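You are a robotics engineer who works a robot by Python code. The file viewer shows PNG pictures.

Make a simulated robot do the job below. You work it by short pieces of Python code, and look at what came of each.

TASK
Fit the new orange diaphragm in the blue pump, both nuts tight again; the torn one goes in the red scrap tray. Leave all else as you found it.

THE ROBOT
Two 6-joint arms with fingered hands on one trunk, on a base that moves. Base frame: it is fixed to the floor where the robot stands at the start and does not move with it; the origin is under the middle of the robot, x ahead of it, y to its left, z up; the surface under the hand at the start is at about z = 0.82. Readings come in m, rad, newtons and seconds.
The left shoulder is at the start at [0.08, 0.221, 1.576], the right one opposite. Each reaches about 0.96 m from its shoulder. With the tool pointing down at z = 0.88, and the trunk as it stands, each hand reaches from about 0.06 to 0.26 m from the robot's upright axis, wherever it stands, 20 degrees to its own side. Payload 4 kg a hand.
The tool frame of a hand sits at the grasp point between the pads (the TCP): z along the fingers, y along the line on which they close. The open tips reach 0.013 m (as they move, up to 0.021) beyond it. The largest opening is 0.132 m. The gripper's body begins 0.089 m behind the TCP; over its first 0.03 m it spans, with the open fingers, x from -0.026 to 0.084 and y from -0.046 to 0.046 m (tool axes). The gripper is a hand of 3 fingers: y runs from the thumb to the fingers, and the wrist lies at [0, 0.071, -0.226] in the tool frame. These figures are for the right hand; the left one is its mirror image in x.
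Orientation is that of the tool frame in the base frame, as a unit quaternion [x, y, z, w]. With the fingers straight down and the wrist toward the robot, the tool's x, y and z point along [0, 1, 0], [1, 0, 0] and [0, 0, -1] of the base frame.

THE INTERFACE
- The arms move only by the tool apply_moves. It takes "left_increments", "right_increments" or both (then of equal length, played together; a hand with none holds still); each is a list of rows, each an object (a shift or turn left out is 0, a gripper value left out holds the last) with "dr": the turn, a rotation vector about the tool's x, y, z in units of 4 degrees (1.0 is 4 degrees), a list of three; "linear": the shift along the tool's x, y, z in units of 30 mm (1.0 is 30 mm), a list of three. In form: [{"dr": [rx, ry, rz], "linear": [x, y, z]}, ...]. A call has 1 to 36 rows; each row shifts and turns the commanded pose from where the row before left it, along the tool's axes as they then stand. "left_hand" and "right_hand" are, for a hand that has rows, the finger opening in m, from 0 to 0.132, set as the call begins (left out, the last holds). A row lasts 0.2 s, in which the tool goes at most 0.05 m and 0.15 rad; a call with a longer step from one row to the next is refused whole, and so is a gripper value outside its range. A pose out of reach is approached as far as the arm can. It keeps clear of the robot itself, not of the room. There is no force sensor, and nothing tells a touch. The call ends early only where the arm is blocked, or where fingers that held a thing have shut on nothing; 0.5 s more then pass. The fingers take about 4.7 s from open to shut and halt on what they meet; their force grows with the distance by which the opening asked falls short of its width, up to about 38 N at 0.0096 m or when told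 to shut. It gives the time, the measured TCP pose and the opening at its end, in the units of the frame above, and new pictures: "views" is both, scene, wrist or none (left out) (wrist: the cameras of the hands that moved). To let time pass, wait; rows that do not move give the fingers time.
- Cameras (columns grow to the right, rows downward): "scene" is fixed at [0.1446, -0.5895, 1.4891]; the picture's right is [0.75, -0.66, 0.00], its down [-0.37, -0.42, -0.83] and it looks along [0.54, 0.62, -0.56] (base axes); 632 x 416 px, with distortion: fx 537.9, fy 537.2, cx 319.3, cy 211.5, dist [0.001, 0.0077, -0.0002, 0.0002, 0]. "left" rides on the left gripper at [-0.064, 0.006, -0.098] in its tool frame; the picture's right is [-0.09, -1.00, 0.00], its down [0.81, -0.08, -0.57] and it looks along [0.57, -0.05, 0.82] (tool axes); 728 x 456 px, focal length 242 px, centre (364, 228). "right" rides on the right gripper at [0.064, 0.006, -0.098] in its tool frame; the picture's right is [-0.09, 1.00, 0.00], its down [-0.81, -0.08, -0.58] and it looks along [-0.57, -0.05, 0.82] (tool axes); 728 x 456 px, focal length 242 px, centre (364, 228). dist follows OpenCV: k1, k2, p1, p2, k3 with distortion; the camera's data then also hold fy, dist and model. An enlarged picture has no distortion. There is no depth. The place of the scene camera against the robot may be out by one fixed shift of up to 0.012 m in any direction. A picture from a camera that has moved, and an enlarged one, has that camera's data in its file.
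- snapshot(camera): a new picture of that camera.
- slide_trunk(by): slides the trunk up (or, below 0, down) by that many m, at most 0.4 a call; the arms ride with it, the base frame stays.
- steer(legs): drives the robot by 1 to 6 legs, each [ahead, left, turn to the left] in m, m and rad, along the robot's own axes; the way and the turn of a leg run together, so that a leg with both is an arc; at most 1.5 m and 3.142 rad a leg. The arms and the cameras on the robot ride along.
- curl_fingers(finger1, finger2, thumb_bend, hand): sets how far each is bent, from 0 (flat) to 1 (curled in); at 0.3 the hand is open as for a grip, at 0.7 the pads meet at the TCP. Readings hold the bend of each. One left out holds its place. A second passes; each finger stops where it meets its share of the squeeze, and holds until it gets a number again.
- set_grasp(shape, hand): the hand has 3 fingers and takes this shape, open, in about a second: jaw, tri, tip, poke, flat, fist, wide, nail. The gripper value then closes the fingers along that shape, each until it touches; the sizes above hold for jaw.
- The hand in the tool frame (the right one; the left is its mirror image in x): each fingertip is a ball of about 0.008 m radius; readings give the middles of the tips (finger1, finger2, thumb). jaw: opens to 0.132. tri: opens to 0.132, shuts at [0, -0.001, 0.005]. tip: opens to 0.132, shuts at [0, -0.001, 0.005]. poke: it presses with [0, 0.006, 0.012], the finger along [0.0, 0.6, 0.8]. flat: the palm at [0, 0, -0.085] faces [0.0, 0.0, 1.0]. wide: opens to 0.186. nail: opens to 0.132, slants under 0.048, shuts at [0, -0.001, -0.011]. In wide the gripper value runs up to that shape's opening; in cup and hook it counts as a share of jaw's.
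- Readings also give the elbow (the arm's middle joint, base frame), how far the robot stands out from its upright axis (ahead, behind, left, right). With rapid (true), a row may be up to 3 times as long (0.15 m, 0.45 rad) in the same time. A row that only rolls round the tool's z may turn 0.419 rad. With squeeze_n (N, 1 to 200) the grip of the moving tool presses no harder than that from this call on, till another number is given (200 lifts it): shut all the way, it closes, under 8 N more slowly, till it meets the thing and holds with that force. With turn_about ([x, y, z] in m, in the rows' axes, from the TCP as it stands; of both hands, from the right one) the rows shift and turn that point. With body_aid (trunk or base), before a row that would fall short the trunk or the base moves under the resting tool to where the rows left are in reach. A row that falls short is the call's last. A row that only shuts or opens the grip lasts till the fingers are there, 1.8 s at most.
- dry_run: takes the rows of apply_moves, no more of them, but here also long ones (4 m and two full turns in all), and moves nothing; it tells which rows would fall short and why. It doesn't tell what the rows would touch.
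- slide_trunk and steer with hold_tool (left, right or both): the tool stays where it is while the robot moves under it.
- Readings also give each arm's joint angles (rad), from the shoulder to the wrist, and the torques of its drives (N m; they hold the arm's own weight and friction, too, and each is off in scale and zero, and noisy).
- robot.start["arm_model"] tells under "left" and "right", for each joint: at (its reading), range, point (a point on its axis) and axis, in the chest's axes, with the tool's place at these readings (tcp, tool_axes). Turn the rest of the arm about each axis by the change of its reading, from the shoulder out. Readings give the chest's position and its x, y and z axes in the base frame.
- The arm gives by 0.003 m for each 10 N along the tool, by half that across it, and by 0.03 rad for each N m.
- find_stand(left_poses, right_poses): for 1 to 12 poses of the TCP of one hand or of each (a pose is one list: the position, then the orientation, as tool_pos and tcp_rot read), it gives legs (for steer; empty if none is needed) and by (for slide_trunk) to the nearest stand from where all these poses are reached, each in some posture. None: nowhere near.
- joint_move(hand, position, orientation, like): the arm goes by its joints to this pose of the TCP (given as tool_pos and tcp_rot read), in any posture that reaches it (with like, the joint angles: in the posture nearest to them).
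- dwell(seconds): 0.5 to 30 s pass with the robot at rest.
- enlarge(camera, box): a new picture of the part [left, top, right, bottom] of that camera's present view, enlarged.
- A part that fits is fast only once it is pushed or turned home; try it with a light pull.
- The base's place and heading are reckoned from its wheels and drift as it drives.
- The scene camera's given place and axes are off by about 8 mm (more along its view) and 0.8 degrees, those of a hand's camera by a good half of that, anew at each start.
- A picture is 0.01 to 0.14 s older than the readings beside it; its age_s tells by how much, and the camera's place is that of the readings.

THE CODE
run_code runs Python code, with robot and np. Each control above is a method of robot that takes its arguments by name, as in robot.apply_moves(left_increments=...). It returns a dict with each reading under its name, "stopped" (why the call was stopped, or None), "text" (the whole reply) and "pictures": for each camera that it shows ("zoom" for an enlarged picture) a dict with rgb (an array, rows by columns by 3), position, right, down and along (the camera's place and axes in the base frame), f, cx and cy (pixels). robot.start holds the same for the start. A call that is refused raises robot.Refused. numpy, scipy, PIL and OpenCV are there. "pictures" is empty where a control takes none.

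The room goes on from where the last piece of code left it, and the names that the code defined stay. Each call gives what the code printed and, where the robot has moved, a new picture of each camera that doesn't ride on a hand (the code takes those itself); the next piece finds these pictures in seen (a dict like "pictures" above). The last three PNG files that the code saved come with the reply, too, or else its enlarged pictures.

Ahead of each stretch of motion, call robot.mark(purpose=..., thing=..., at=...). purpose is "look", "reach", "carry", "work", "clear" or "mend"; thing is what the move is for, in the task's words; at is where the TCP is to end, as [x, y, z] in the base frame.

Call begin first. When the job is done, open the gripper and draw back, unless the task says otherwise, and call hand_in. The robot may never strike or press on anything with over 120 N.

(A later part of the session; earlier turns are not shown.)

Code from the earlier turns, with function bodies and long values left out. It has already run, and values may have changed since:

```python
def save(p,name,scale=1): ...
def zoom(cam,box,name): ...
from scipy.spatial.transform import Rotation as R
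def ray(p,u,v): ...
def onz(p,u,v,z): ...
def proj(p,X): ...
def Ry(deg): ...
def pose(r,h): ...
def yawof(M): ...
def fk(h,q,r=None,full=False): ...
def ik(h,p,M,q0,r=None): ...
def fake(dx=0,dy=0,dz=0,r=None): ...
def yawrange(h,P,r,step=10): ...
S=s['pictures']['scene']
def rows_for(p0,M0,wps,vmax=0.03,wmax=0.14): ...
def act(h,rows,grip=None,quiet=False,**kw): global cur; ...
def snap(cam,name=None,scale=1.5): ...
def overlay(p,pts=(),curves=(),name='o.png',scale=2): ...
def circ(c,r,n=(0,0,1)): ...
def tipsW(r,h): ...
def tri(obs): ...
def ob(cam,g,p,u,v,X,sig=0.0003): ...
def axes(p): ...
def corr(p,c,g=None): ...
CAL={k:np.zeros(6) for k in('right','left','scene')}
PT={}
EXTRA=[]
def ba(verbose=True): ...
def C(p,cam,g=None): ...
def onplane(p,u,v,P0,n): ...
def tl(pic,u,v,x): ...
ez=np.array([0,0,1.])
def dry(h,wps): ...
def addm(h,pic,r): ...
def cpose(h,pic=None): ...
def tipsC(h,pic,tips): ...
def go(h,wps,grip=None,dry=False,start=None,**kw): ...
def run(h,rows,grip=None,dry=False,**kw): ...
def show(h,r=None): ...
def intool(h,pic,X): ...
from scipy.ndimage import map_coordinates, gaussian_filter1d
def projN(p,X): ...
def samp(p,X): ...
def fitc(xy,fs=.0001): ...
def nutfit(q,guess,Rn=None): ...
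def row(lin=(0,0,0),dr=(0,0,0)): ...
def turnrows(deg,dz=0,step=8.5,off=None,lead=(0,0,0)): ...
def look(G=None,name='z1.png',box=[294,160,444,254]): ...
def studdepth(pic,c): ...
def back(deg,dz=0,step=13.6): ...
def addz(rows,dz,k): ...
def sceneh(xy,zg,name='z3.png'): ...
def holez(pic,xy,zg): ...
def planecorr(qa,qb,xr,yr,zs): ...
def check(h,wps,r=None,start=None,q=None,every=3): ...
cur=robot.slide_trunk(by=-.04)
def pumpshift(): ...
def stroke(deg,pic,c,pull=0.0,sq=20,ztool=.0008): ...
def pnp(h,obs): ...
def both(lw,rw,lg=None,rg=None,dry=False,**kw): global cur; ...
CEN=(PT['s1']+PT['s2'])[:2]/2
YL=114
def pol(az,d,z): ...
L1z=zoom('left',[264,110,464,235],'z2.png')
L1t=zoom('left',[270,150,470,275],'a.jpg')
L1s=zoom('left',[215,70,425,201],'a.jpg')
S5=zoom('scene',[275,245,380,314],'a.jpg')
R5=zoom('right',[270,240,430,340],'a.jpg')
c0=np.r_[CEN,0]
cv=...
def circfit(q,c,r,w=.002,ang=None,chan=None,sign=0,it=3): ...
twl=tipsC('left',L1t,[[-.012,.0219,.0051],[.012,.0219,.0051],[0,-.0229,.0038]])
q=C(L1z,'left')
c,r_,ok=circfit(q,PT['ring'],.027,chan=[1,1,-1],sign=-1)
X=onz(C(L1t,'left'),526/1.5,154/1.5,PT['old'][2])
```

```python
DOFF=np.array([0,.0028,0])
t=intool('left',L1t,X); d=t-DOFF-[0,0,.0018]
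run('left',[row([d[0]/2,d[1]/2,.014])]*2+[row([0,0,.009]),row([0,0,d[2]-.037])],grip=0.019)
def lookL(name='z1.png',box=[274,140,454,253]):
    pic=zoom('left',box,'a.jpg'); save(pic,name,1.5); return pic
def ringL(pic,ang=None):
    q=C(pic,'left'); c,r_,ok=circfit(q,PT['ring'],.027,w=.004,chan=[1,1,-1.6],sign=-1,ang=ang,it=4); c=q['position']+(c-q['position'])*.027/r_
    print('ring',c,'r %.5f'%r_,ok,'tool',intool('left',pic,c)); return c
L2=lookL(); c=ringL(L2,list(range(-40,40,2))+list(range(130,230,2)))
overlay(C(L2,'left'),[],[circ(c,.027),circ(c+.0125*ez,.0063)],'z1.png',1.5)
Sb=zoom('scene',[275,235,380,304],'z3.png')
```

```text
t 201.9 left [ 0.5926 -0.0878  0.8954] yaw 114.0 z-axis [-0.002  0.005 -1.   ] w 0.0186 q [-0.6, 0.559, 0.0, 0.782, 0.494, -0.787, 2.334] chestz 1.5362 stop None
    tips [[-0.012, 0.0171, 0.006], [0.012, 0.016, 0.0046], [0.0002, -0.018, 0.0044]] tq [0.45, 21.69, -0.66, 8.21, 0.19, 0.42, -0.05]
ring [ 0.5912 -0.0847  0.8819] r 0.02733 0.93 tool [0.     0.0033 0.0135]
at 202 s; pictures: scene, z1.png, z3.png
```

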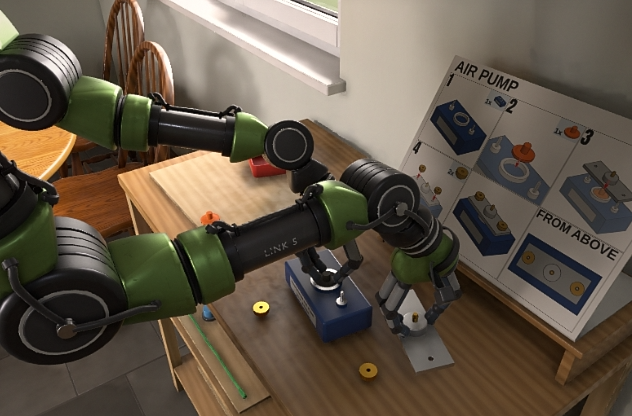

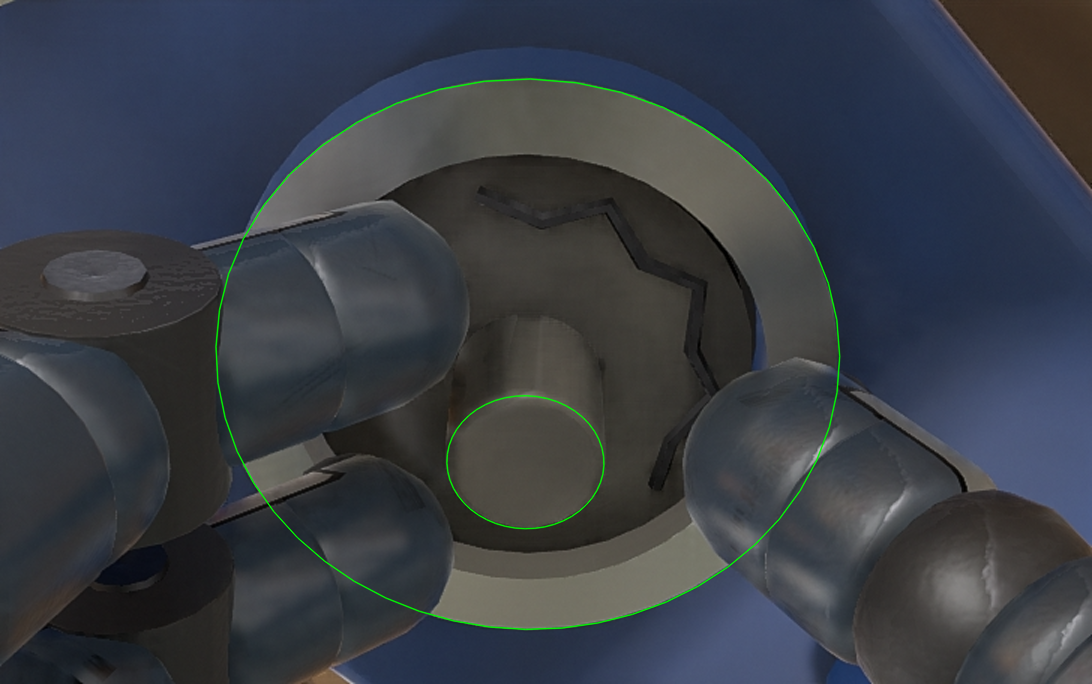

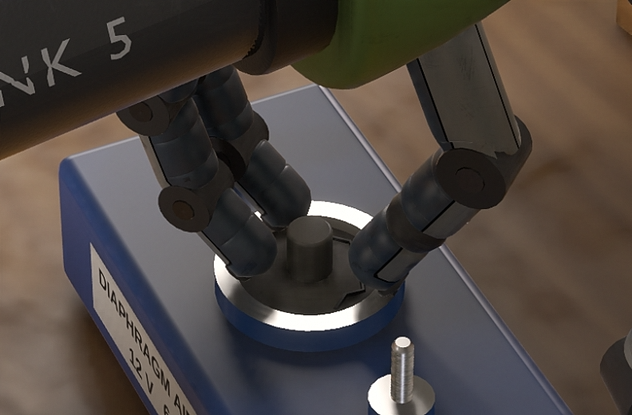

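```python
run('left',[row([0,.0004,0]),row(),row([0,0,.0007]),row(),row()],grip=0.0,squeeze_n=10)
L3=lookL(); c=ringL(L3,list(range(-40,40,2))+list(range(130,230,2)))
Sb=zoom('scene',[275,235,380,304],'z3.png')
```

```text
t 204.3 left [ 0.592  -0.0857  0.894 ] yaw 113.9 z-axis [-0.001  0.006 -1.   ] w 0.0018 q [-0.6, 0.552, 0.0, 0.791, 0.492, -0.789, 2.334] chestz 1.5362 stop None
    tips [[-0.0127, 0.0094, 0.0048], [0.0122, 0.0065, 0.0049], [-0.0005, -0.0086, 0.003]] tq [0.31, 20.91, -0.29, 8.45, 0.11, 0.29, -0.02]
ring [ 0.5914 -0.0834  0.8807] r 0.02703 0.79 tool [-0.0004  0.0023  0.0133]
at 204 s; pictures: scene, z1.png, z3.png
```

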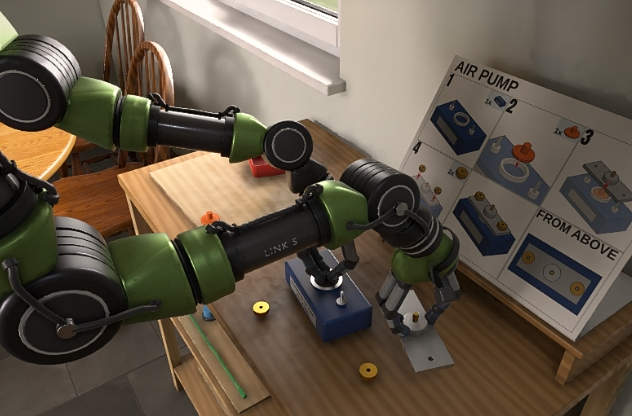

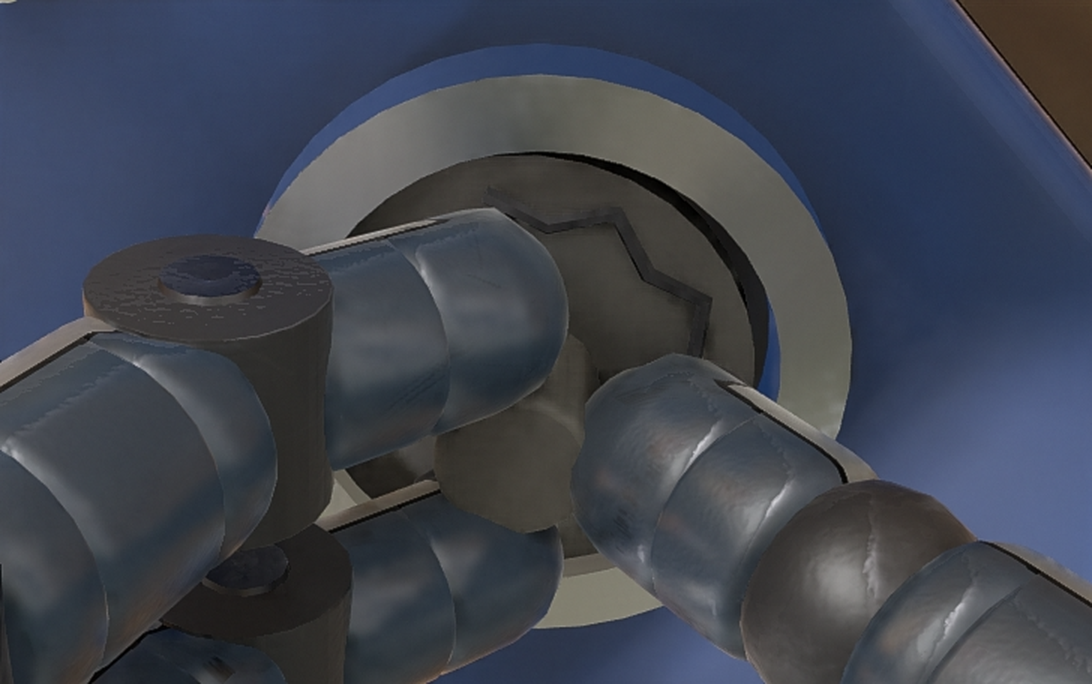

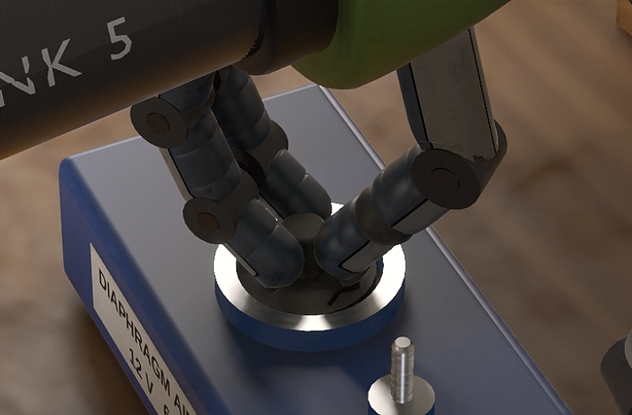

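```python
robot.mark(purpose='carry',thing='torn diaphragm',at=[.80,.352,.855])
run('left',[row([0,-.0005,-.002]),row([0,0,-.003]),row([0,0,-.004]),row([0,0,-.006]),row([0,0,-.008])])
L4=lookL()
Sb=zoom('scene',[275,230,380,299],'z3.png')
```

```text
t 205.9 left [ 0.5906 -0.0868  0.9169] yaw 114.0 z-axis [-0.003  0.004 -1.   ] w 0.0025 q [-0.602, 0.524, 0.0, 0.909, 0.456, -0.867, 2.391] chestz 1.5362 stop None
    tips [[-0.0127, 0.0094, 0.0048], [0.0122, 0.0065, 0.0049], [-0.0005, -0.0086, 0.003]] tq [1.17, 20.48, -0.48, 8.88, 0.1, 0.28, 0.05]
at 206 s; pictures: scene, z1.png, z3.png
```

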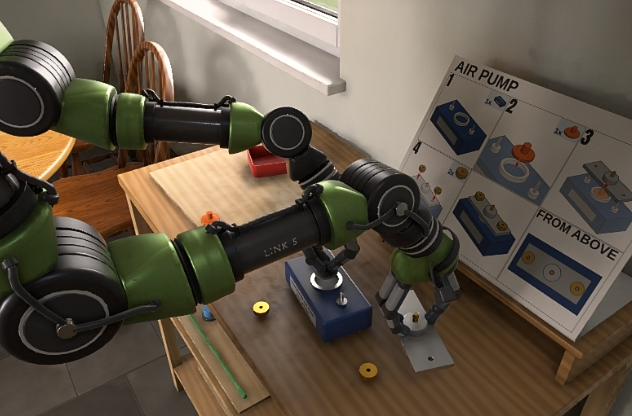

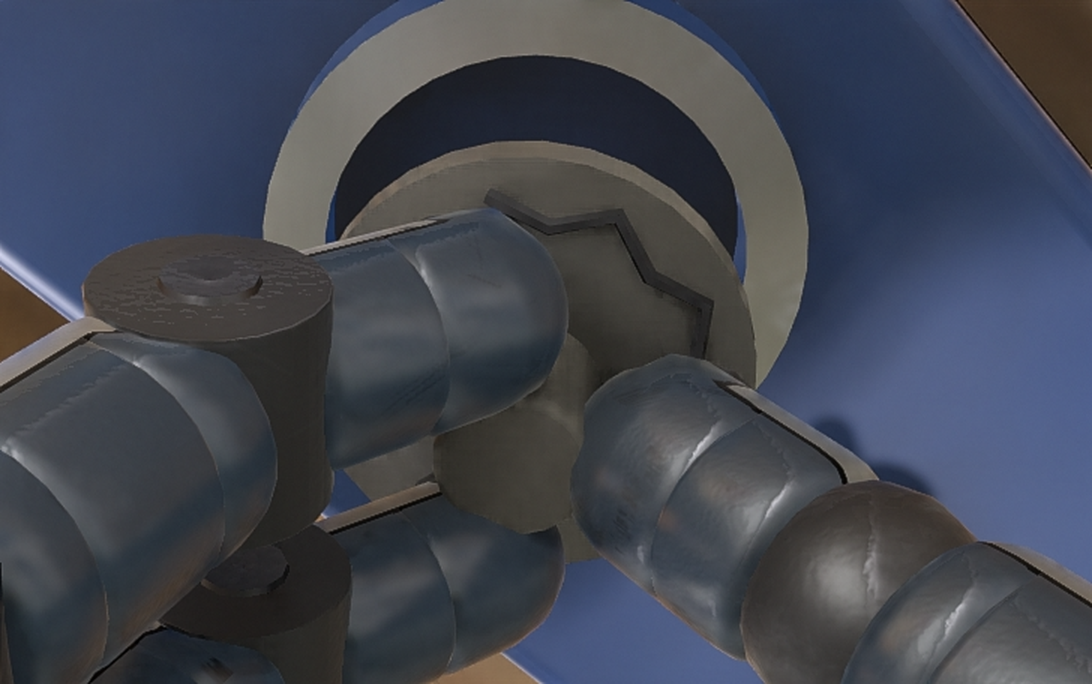

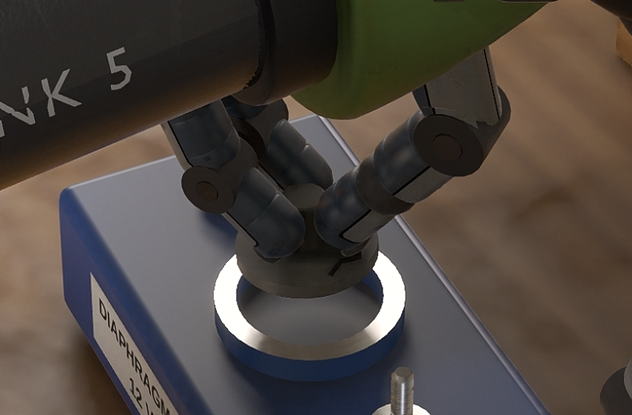

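```python
TC=np.mean([PT[k] for k in('tFL','tFR','tNL','tNR')],0); print(TC)
def Rt(yaw,tilt): return Ry(yaw)@R.from_euler('x',tilt,degrees=True).as_matrix()
print(Rt(152,10)[:,2])
for tilt in (0,8,15):
  for dz in (-.06,-.08,-.10,-.12,-.14,-.16):
    qq,e,mg=ik('left',np.array([.802,.3525,.855]),Rt(152,tilt),[0.1,.6,0,.8,.3,-.8,2.4],fake(0,0,dz,cur)); print(tilt,dz,qq.round(2),round(e,4))
p,M=cpose('right')
print(ik('right',p,M,cur['right_joint angles'],fake(0,0,-.13,cur)))
```

```text
[0.8122 0.3478 0.8644]
[ 0.1533 -0.0815 -0.9848]
0 -0.06 [ 0.15  0.91  0.    0.21  0.72 -0.6   2.01] 0.0314
0 -0.08 [ 0.15  0.93  0.    0.21  0.69 -0.63  2.04] 0.0222
0 -0.1 [ 0.15  0.96  0.    0.21  0.66 -0.67  2.08] 0.0134
0 -0.12 [ 0.15  0.99  0.    0.21  0.64 -0.7   2.11] 0.0052
0 -0.14 [ 0.15  0.93  0.    0.39  0.56 -0.81  2.22] 0.0
0 -0.16 [ 0.15  0.87  0.    0.57  0.51 -0.91  2.3 ] 0.0
8 -0.06 [ 0.18  0.88  0.    0.21  0.98 -0.57  1.77] 0.0194
8 -0.08 [ 0.18  0.91  0.    0.21  0.94 -0.6   1.82] 0.0096
8 -0.1 [ 0.18  0.93  0.    0.21  0.9  -0.63  1.86] 0.0003
8 -0.12 [ 0.18  0.8   0.    0.54  0.73 -0.77  2.08] 0.0
8 -0.14 [ 0.18  0.76  0.    0.67  0.67 -0.84  2.17] 0.0
8 -0.16 [ 0.18  0.74  0.    0.77  0.63 -0.9   2.23] 0.0
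15 -0.06 [ 0.2   0.85  0.    0.21  1.23 -0.58  1.54] 0.0121
15 -0.08 [ 0.2   0.88  0.    0.21  1.18 -0.6   1.59] 0.0018
15 -0.1 [ 0.21  0.75  0.    0.53  0.96 -0.7   1.87] 0.0
15 -0.12 [ 0.21  0.7   0.    0.68  0.87 -0.76  1.99] 0.0
15 -0.14 [ 0.21  0.68  0.    0.79  0.81 -0.82  2.07] 0.0
15 -0.16 [ 0.21  0.66  0.    0.88  0.76 -0.87  2.14] 0.0
(array([ 0.2095,  0.1888,  0.    ,  1.8178, -0.1637, -1.3226, -2.9139]), np.float64(7.304710921993417e-13), np.float64(0.08810528852193356))
at 206 s; pictures: none, as the robot has not moved
```

```python
p,M=cpose('left')
w=[(p+[0,0,.022],M,.012),([.62,-.02,.965],Rt(122,0),.03),([.74,.23,.995],Rt(144,6),.04),([.79,.33,1.0],Rt(152,8),.03),([.803,.352,1.0],Rt(153,8),.015)]
check('left',w); go('left',w)
L5=snap('left','z1.png',1.5)
```

```text
rows 18 min [-0.6   0.43  0.    0.7   0.4  -1.04  2.21] max [ 0.18  0.75  0.    1.22  0.65 -0.85  2.5 ] err 0.0000 j6 worst row 8 elbow worst row 18
t 210.7 left [0.8021 0.3503 1.0013] yaw 153.0 z-axis [ 0.121 -0.065 -0.99 ] w 0.0025 q [0.173, 0.724, 0.0, 0.768, 0.627, -0.869, 2.241] chestz 1.5353 stop None
    tips [[-0.0127, 0.0094, 0.0048], [0.0122, 0.0065, 0.0049], [-0.0001, -0.008, 0.0027]] tq [-0.14, 23.65, -0.95, 9.31, 0.14, 0.4, 0.03]
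at 211 s; pictures: scene, z1.png
```

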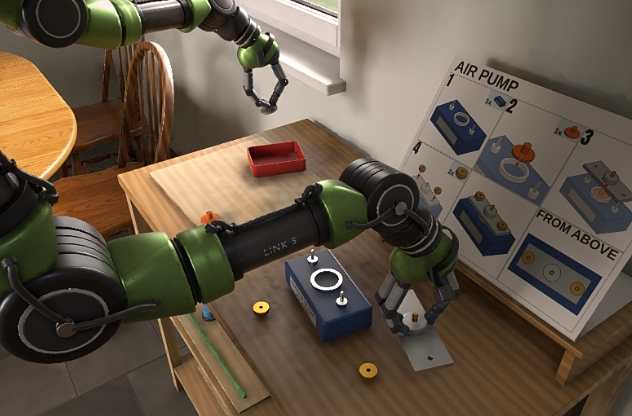

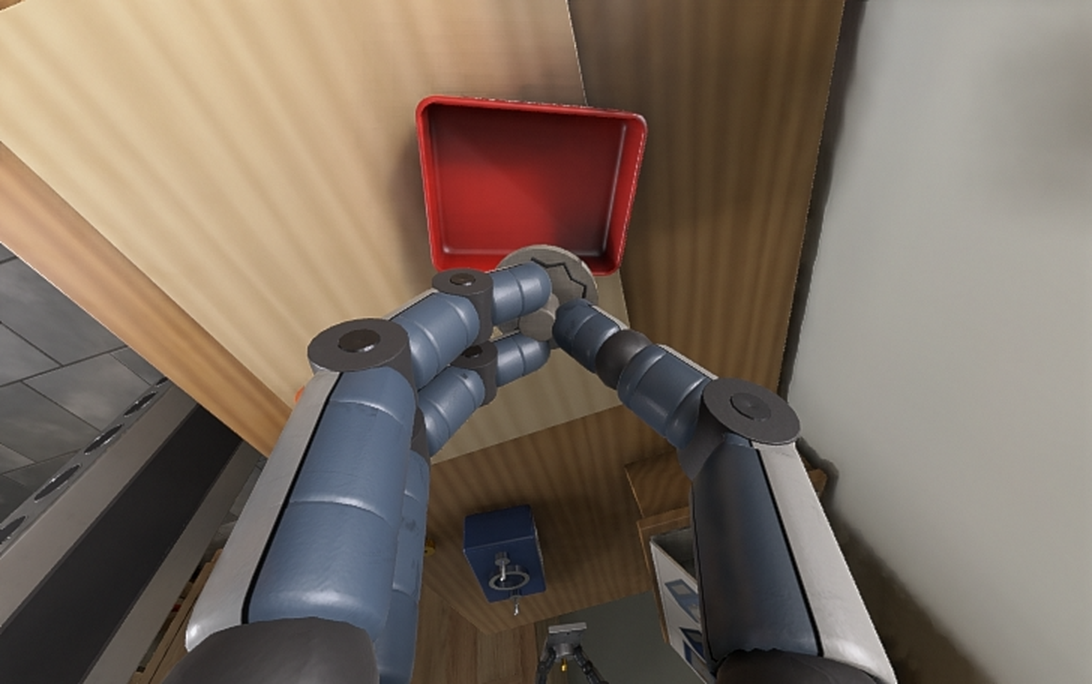

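```python
q=C(L5,'left')
cs=[tri([(q,u/1.5,v/1.5),(C(S,'scene'),a/2,b/2)]) for (u,v),(a,b) in zip([(419,99),(646,117),(617,272),(434,269)],[(495,297),(594,283),(611,318),(507,332)])]
print(cs); TC=np.mean([c[0] for c in cs],0); print(TC)
assert np.linalg.norm(TC[:2]-[.802,.35])<.02
cur=robot.slide_trunk(by=-.12,hold_tool='right'); show('left'); show('right')
L6=snap('left','z1.png',1.2)
Sb=zoom('scene',[220,110,330,185],'z3.png')
```

```text
[(array([0.7774, 0.4206, 0.8605]), [0.0005, 0.0005]), (array([0.8905, 0.3652, 0.8622]), [0.0006, 0.0006]), (array([0.8479, 0.2794, 0.864 ]), [0.0004, 0.0004]), (array([0.7346, 0.3357, 0.8635]), [0.0012, 0.0012])]
[0.8126 0.3502 0.8625]
t 213.1 left [0.8021 0.3501 0.8794] yaw 153.2 z-axis [ 0.122 -0.065 -0.99 ] w 0.0025 q [0.171, 0.728, 0.0, 0.763, 0.628, -0.867, 2.239] chestz 1.4158 stop None
    tips [[-0.0127, 0.0094, 0.0048], [0.0122, 0.0065, 0.0049], [-0.0001, -0.008, 0.0027]] tq [1.09, 24.97, -0.4, 8.57, 0.34, 0.52, 0.0]
t 213.1 right [ 0.5913 -0.2737  0.9311] yaw 154.0 z-axis [-0.002  0.004 -1.   ] w 0.0297 q [0.216, 0.18, 0.0, 1.812, -0.154, -1.311, -2.918] chestz 1.4158 stop None
    tips [[0.0123, 0.0219, 0.0048], [-0.0117, 0.0225, 0.0032], [-0.0002, -0.0222, 0.0037]] tq [2.11, 11.53, -1.86, 8.57, -0.51, 0.45, -0.01]
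at 213 s; pictures: scene, z1.png, z3.png
```

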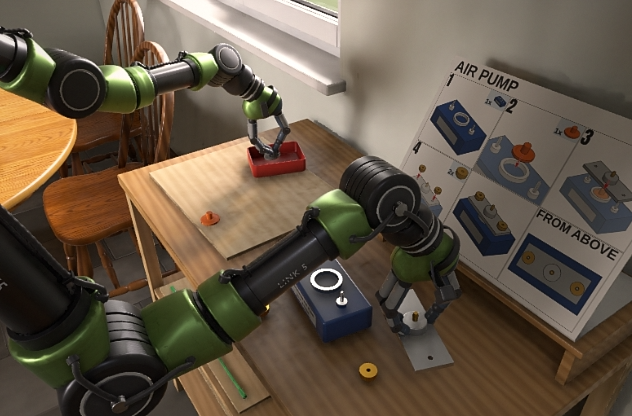

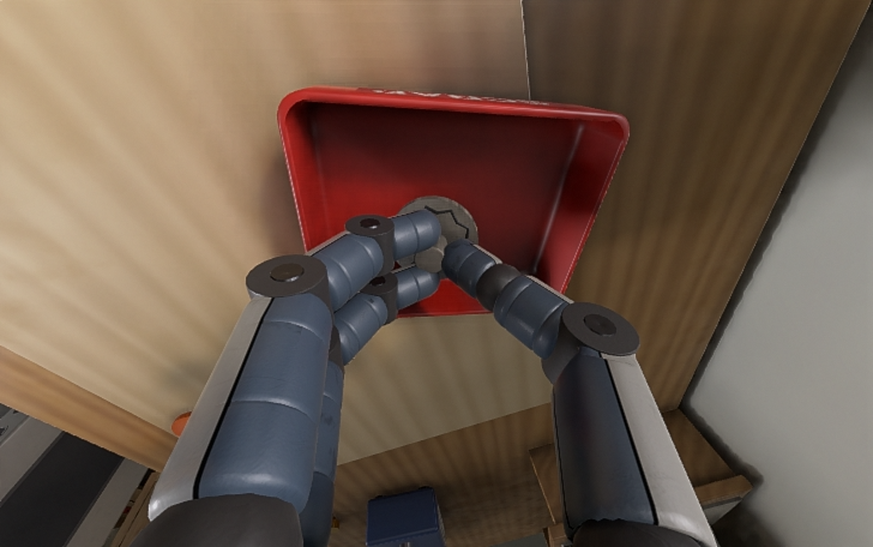

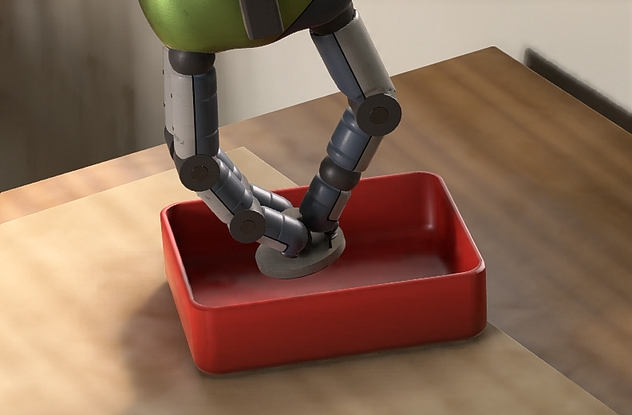

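```python
p,M=cpose('left')
go('left',[([.806,.350,.862],M,.009),([.806,.350,.857],M,.005)])
robot.mark(purpose='clear',thing='torn diaphragm',at=[.80,.35,.90])
run('left',[row(),row()],grip=0.02)
Sb=zoom('scene',[220,110,330,185],'z3.png'); lookL('z1.png')
```

```text
t 214.2 left [0.8066 0.3514 0.857 ] yaw 153.1 z-axis [ 0.121 -0.066 -0.99 ] w 0.0025 q [0.171, 0.778, 0.0, 0.602, 0.689, -0.782, 2.149] chestz 1.4158 stop None
    tips [[-0.0127, 0.0094, 0.0048], [0.0122, 0.0065, 0.0049], [0.0, -0.009, 0.0035]] tq [0.94, 24.72, -0.49, 8.21, 0.19, 0.41, -0.05]
t 215.3 left [0.8056 0.3511 0.8563] yaw 153.1 z-axis [ 0.122 -0.063 -0.991] w 0.0208 q [0.171, 0.777, 0.0, 0.602, 0.689, -0.78, 2.149] chestz 1.4158 stop None
    tips [[-0.0121, 0.0174, 0.0051], [0.0118, 0.0188, 0.0055], [-0.0005, -0.0204, 0.0043]] tq [0.41, 25.18, -0.42, 8.5, 0.27, 0.33, -0.06]
at 215 s; pictures: scene, z3.png, z1.png
```

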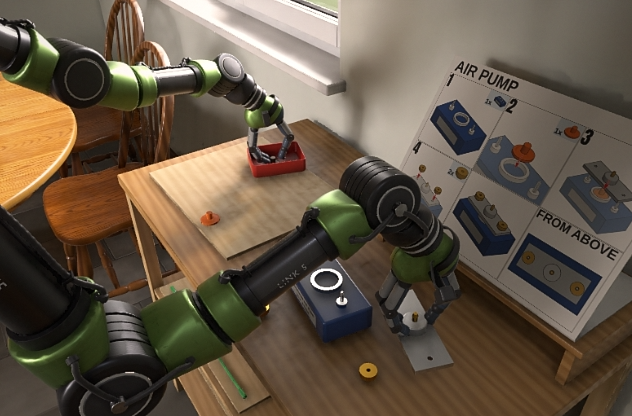

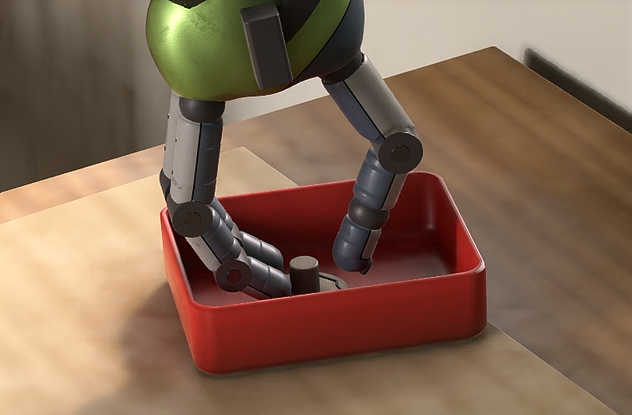

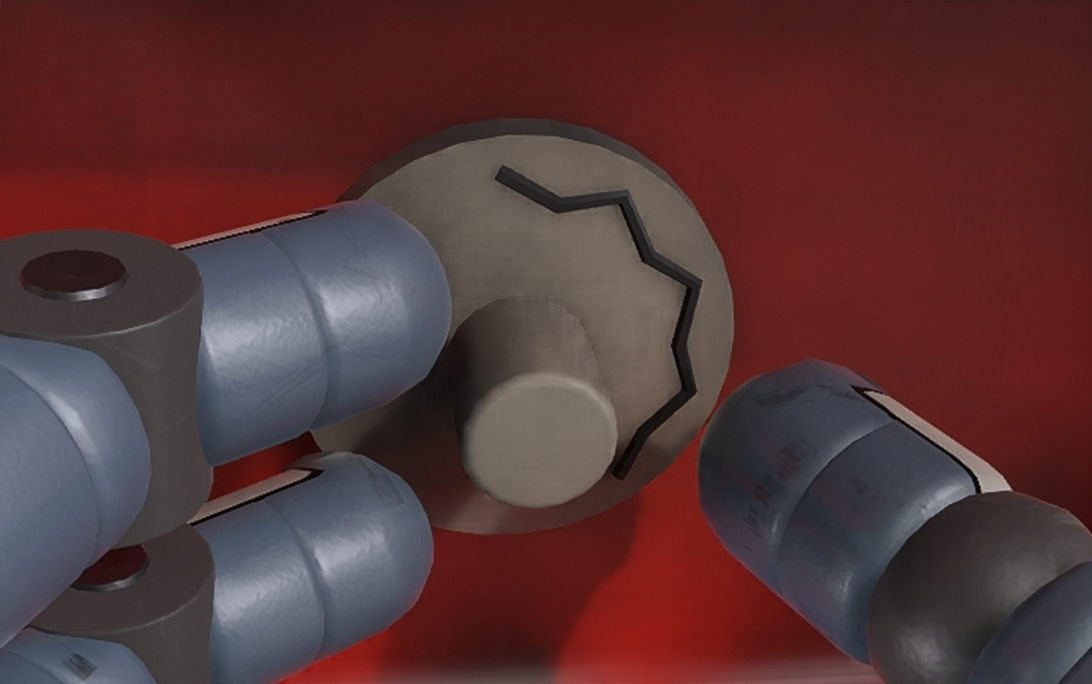

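```python
p,M=cpose('left'); D=PT['dia']; YD=124
robot.mark(purpose='reach',thing='new orange diaphragm',at=[.5666,.2586,.849])
w=[(p+[0,0,.016],M,.008),(p+[-.004,0,.04],M,.014),([.74,.325,.908],Rt(145,5),.035),([.60,.268,.898],Rt(127,0),.04),(D+[0,0,.028]-Ry(YD)@DOFF,Ry(YD),.015)]
check('left',w); go('left',w)
L7=lookL('z1.png',[274,125,454,238])
Sb=zoom('scene',[150,125,330,245],'z3.png')
```

```text
rows 13 min [ 0.06  0.13  0.    0.6   0.56 -1.47  2.15] max [ 0.17  0.79  0.    1.71  0.68 -0.78  2.3 ] err 0.0000 j6 worst row 10 elbow worst row 1
t 218.9 left [0.5689 0.2542 0.8774] yaw 124.1 z-axis [ 0.005 -0.005 -1.   ] w 0.0207 q [0.052, 0.122, 0.0, 1.721, 0.593, -1.45, 2.155] chestz 1.415 stop None
    tips [[-0.0121, 0.0174, 0.0051], [0.0121, 0.0187, 0.0046], [-0.0005, -0.0204, 0.0043]] tq [0.86, 14.57, -0.46, 8.67, 0.35, 0.24, 0.01]
at 219 s; pictures: scene, z1.png, z3.png
```

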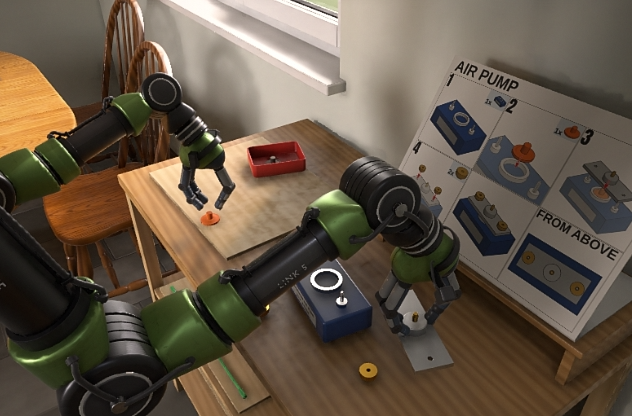

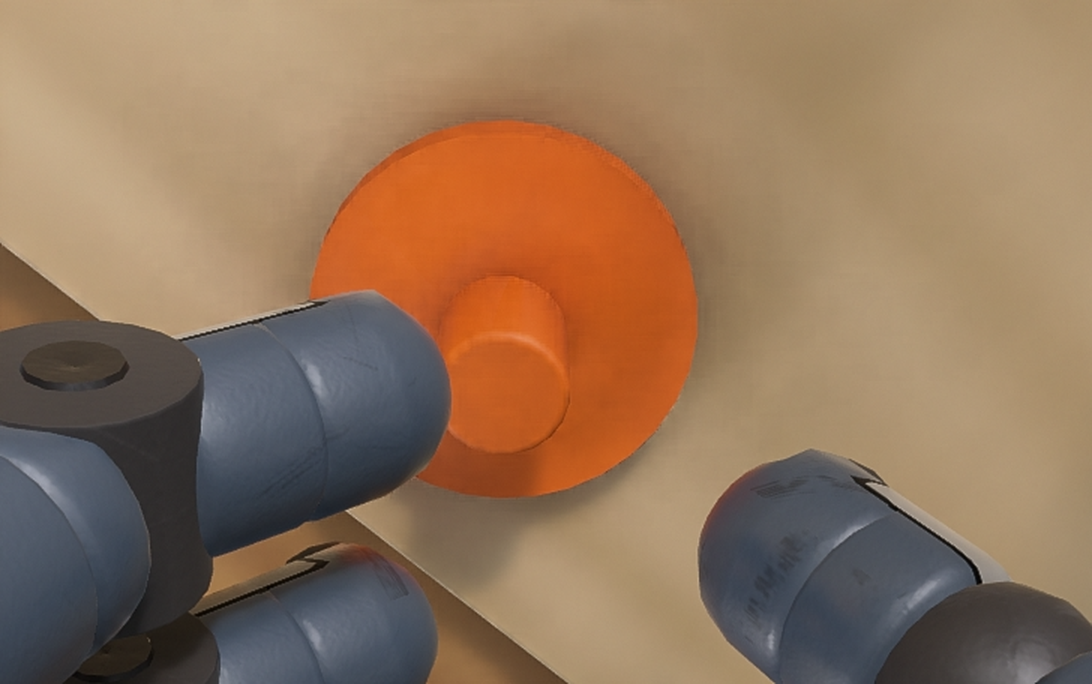

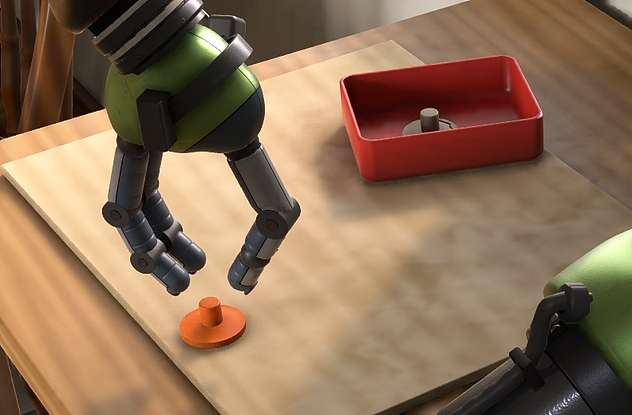

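```python
ob('left','L7',L7,506/1.5,392/1.5,'dia',.0003); ba(False); D=PT['dia']; print(D,CAL['left'])
q=C(L7,'left'); X=onz(q,506/1.5,392/1.5,D[2]); print('stem',intool('left',L7,X))
c,r_,ok=circfit(q,X-.016*ez,.02,chan=[1,0,-1],sign=-1,ang=range(-95,95,2)); print('top rim',intool('left',L7,c),r_,ok)
c2,r2,ok=circfit(q,X-.0195*ez,.02,chan=[1,0,-1],sign=-1,ang=range(100,260,2)); print('bottom rim',intool('left',L7,c2),r2,ok)
t=intool('left',L7,X); d=t-DOFF-[0,0,.001]
run('left',[row([d[0]/2,d[1]/2,.008])]*2+[row([0,0,.008]),row([0,0,d[2]-.024])])
L8=lookL('z1.png'); q=C(L8,'left')
c2,r2,ok=circfit(q,X-.0195*ez,.02,chan=[1,0,-1],sign=-1,ang=range(100,260,2)); print('bottom rim',intool('left',L8,c2),r2,ok)
overlay(q,[X],[circ(X,.0063),circ(X-.016*ez,.02),circ(X-.0195*ez,.02)],'z1.png',1.5)
Sb=zoom('scene',[160,175,265,244],'z3.png')
```

```text
[0.5665 0.259  0.8488] [-0.0013  0.0009 -0.0002  0.0006 -0.0022  0.0033]
stem [-0.0007  0.0055  0.0285]
top rim [0.0005 0.0058 0.0445] 0.01975797605490523 0.74
bottom rim [-0.0003  0.0061  0.048 ] 0.020123883188971108 1.0
t 220.3 left [0.5682 0.2579 0.8495] yaw 124.0 z-axis [ 0.006 -0.003 -1.   ] w 0.0207 q [0.063, 0.112, 0.0, 1.653, 0.604, -1.391, 2.103] chestz 1.415 stop None
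    tips [[-0.0121, 0.0174, 0.0051], [0.0121, 0.0187, 0.0046], [-0.0005, -0.0204, 0.0043]] tq [0.44, 12.29, -0.21, 8.97, 0.34, 0.44, -0.05]
bottom rim [0.0006 0.002  0.0202] 0.020028753700408818 0.88
at 220 s; pictures: scene, z1.png, z3.png
```

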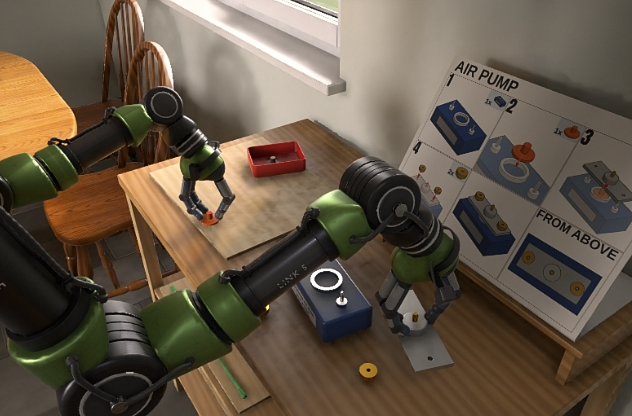

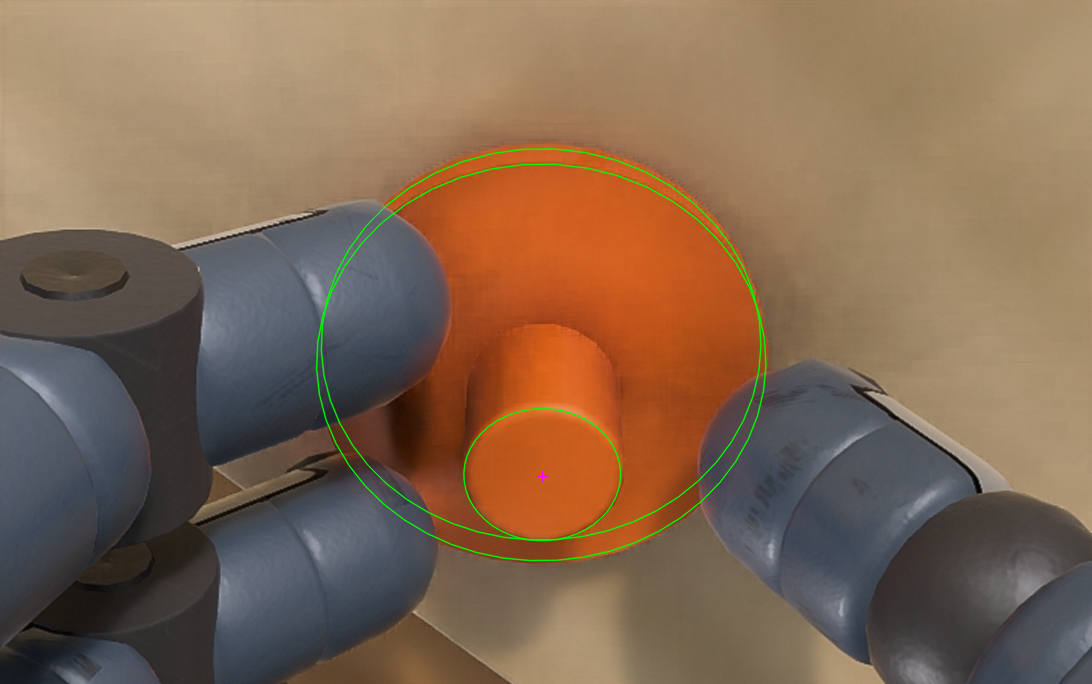

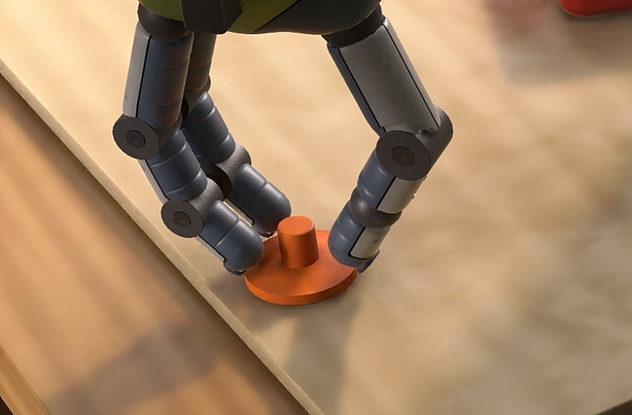

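```python
run('left',[row([0,-.001,.0007]),row(),row(),row()],grip=0.0,squeeze_n=6)
L9=lookL('z2.png')
```

```text
t 221.8 left [0.5688 0.2585 0.8502] yaw 124.0 z-axis [ 0.006 -0.004 -1.   ] w 0.002 q [0.061, 0.115, 0.0, 1.649, 0.604, -1.391, 2.103] chestz 1.415 stop None
    tips [[-0.0129, 0.0067, 0.0052], [0.0114, 0.0106, 0.0057], [0.0004, -0.0105, 0.0045]] tq [0.61, 12.28, -0.58, 8.37, 0.17, 0.17, -0.06]
at 222 s; pictures: scene, z2.png
```

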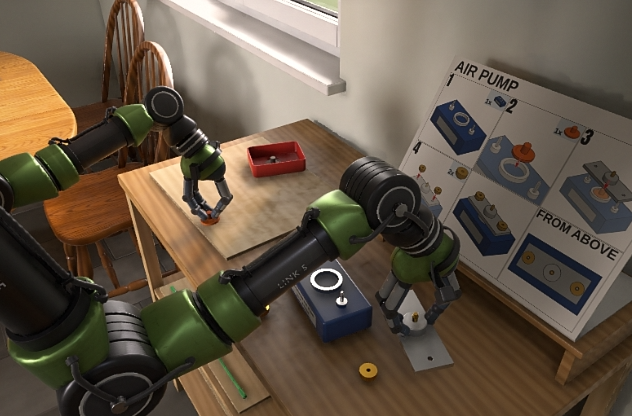

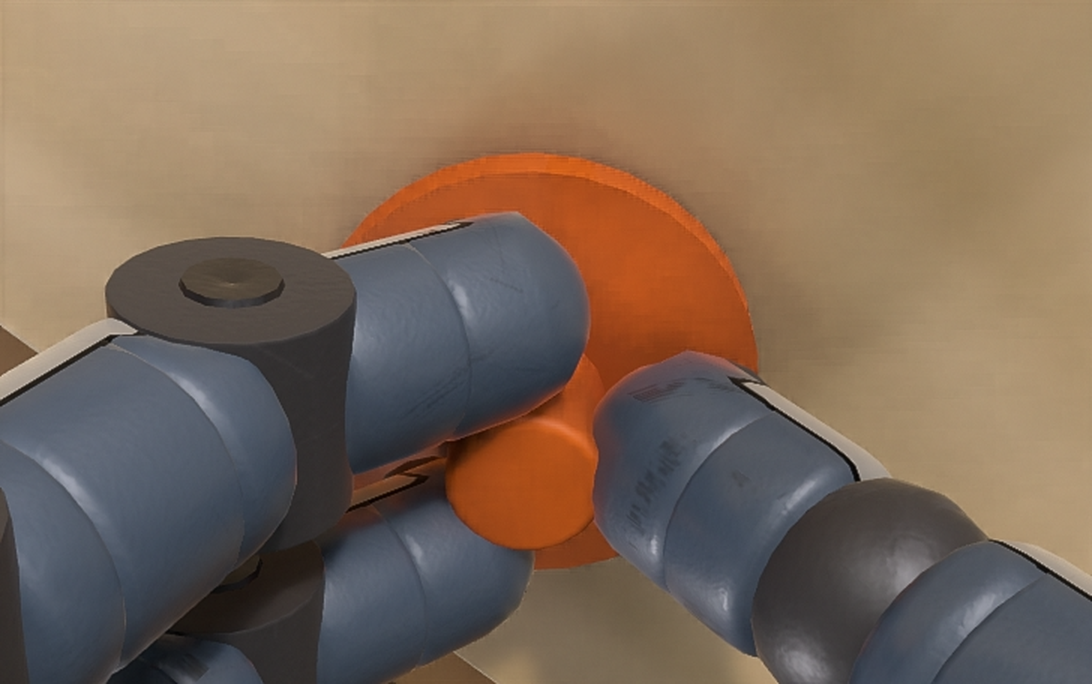

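```python
p,M=cpose('left'); RG=PT['ring']; Y=Ry(YL)
robot.mark(purpose='carry',thing='new orange diaphragm',at=[.591,-.086,.893])
T=RG+[.0008,0,0]-Y@np.array([.001,.0025,0])
w=[(p+[0,0,.012],M,.006),([.569,.225,.90],Ry(123),.028),([.578,.08,.942],Ry(118),.04),([.588,-.05,.94],Y,.035),(T+[0,0,.048],Y,.02),(T+[0,0,.026],Y,.008)]
check('left',w); go('left',w)
L10=lookL('z1.png',[274,130,454,243])
Sb=zoom('scene',[275,235,380,304],'z3.png')
R6=zoom('right',[370,270,550,383],'z2.png')
```

```text
rows 17 min [-0.59  0.12  0.    1.26  0.37 -1.48  2.11] max [ 0.06  0.51  0.    1.76  0.6  -1.17  2.56] err 0.0000 j6 worst row 4 elbow worst row 17
t 225.7 left [ 0.5907 -0.0869  0.9053] yaw 114.3 z-axis [ 0.    -0.002 -1.   ] w 0.001 q [-0.6, 0.489, 0.0, 1.278, 0.374, -1.168, 2.55] chestz 1.4155 stop None
    tips [[-0.0129, 0.0067, 0.0052], [0.0114, 0.0106, 0.0057], [0.0004, -0.0105, 0.0045]] tq [0.78, 20.23, -0.69, 8.74, 0.23, 0.52, -0.04]
at 226 s; pictures: scene, z1.png, z3.png, z2.png
```

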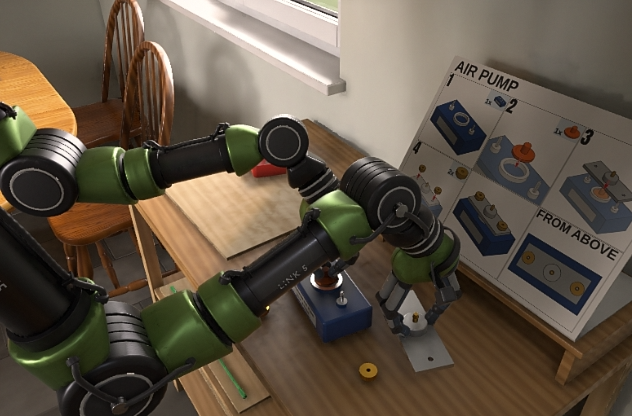

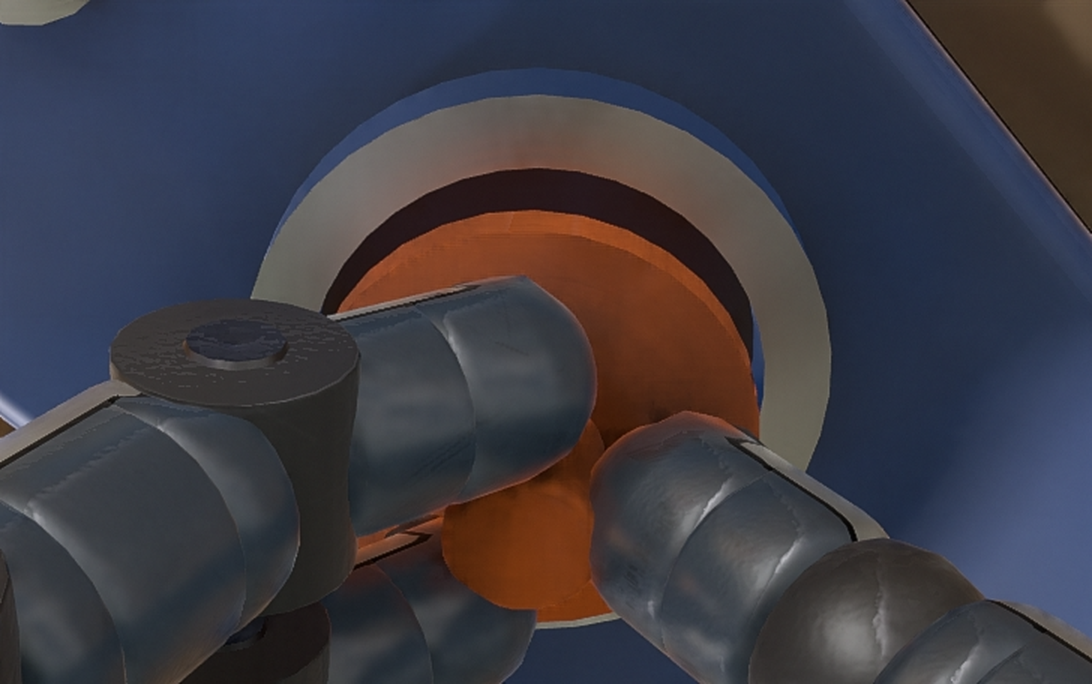

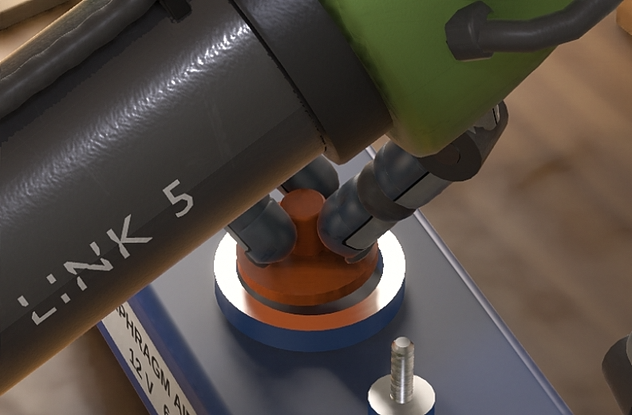

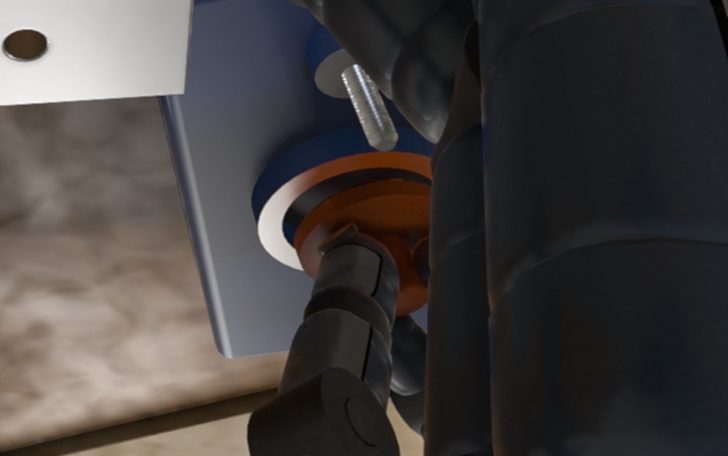

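```python
def discoff(L,Sp,ztool=.0195):
    q=C(L,'left'); p,M=cpose('left',L)
    cr,rr,ok=circfit(q,PT['ring'],.027,w=.003,chan=[1,1,-1.6],sign=-1,ang=list(range(-16,2,2))+list(range(110,270,2)),it=4)
    print('ring fit',rr,ok,intool('left',L,cr)); cr=q['position']+(cr-q['position'])*.027/rr
    cd,rd,ok=circfit(q,p+M@[.001,.0025,ztool],.02,chan=[1,-1.3,0],sign=-1,ang=range(120,255,2)); print('disc fit',rd,ok)
    print('left cam: ring',intool('left',L,cr),'disc bottom',intool('left',L,cd),'ring-disc world',cr-cd)
    s_=C(Sp,'scene'); X=PT['ring']-(cr-cd)
    overlay(s_,[],[circ(PT['ring'],.027),circ(X,.02),circ(X+.0035*ez,.02)],'z3.png',2)
    overlay(q,[],[circ(cr,.027),circ(cr,.0208),circ(cd,.02)],'z1.png',1.5)
    return cr,cd
cr,cd=discoff(L10,Sb)
```

```text
ring fit 0.026377810483152478 0.62 [-0.0008  0.0025  0.0248]
disc fit 0.02048544067389154 0.85
left cam: ring [0.0007 0.0024 0.0278] disc bottom [0.0012 0.0029 0.0195] ring-disc world [ 0.0007 -0.0003 -0.0083]
at 226 s; pictures: z3.png, z1.png
```

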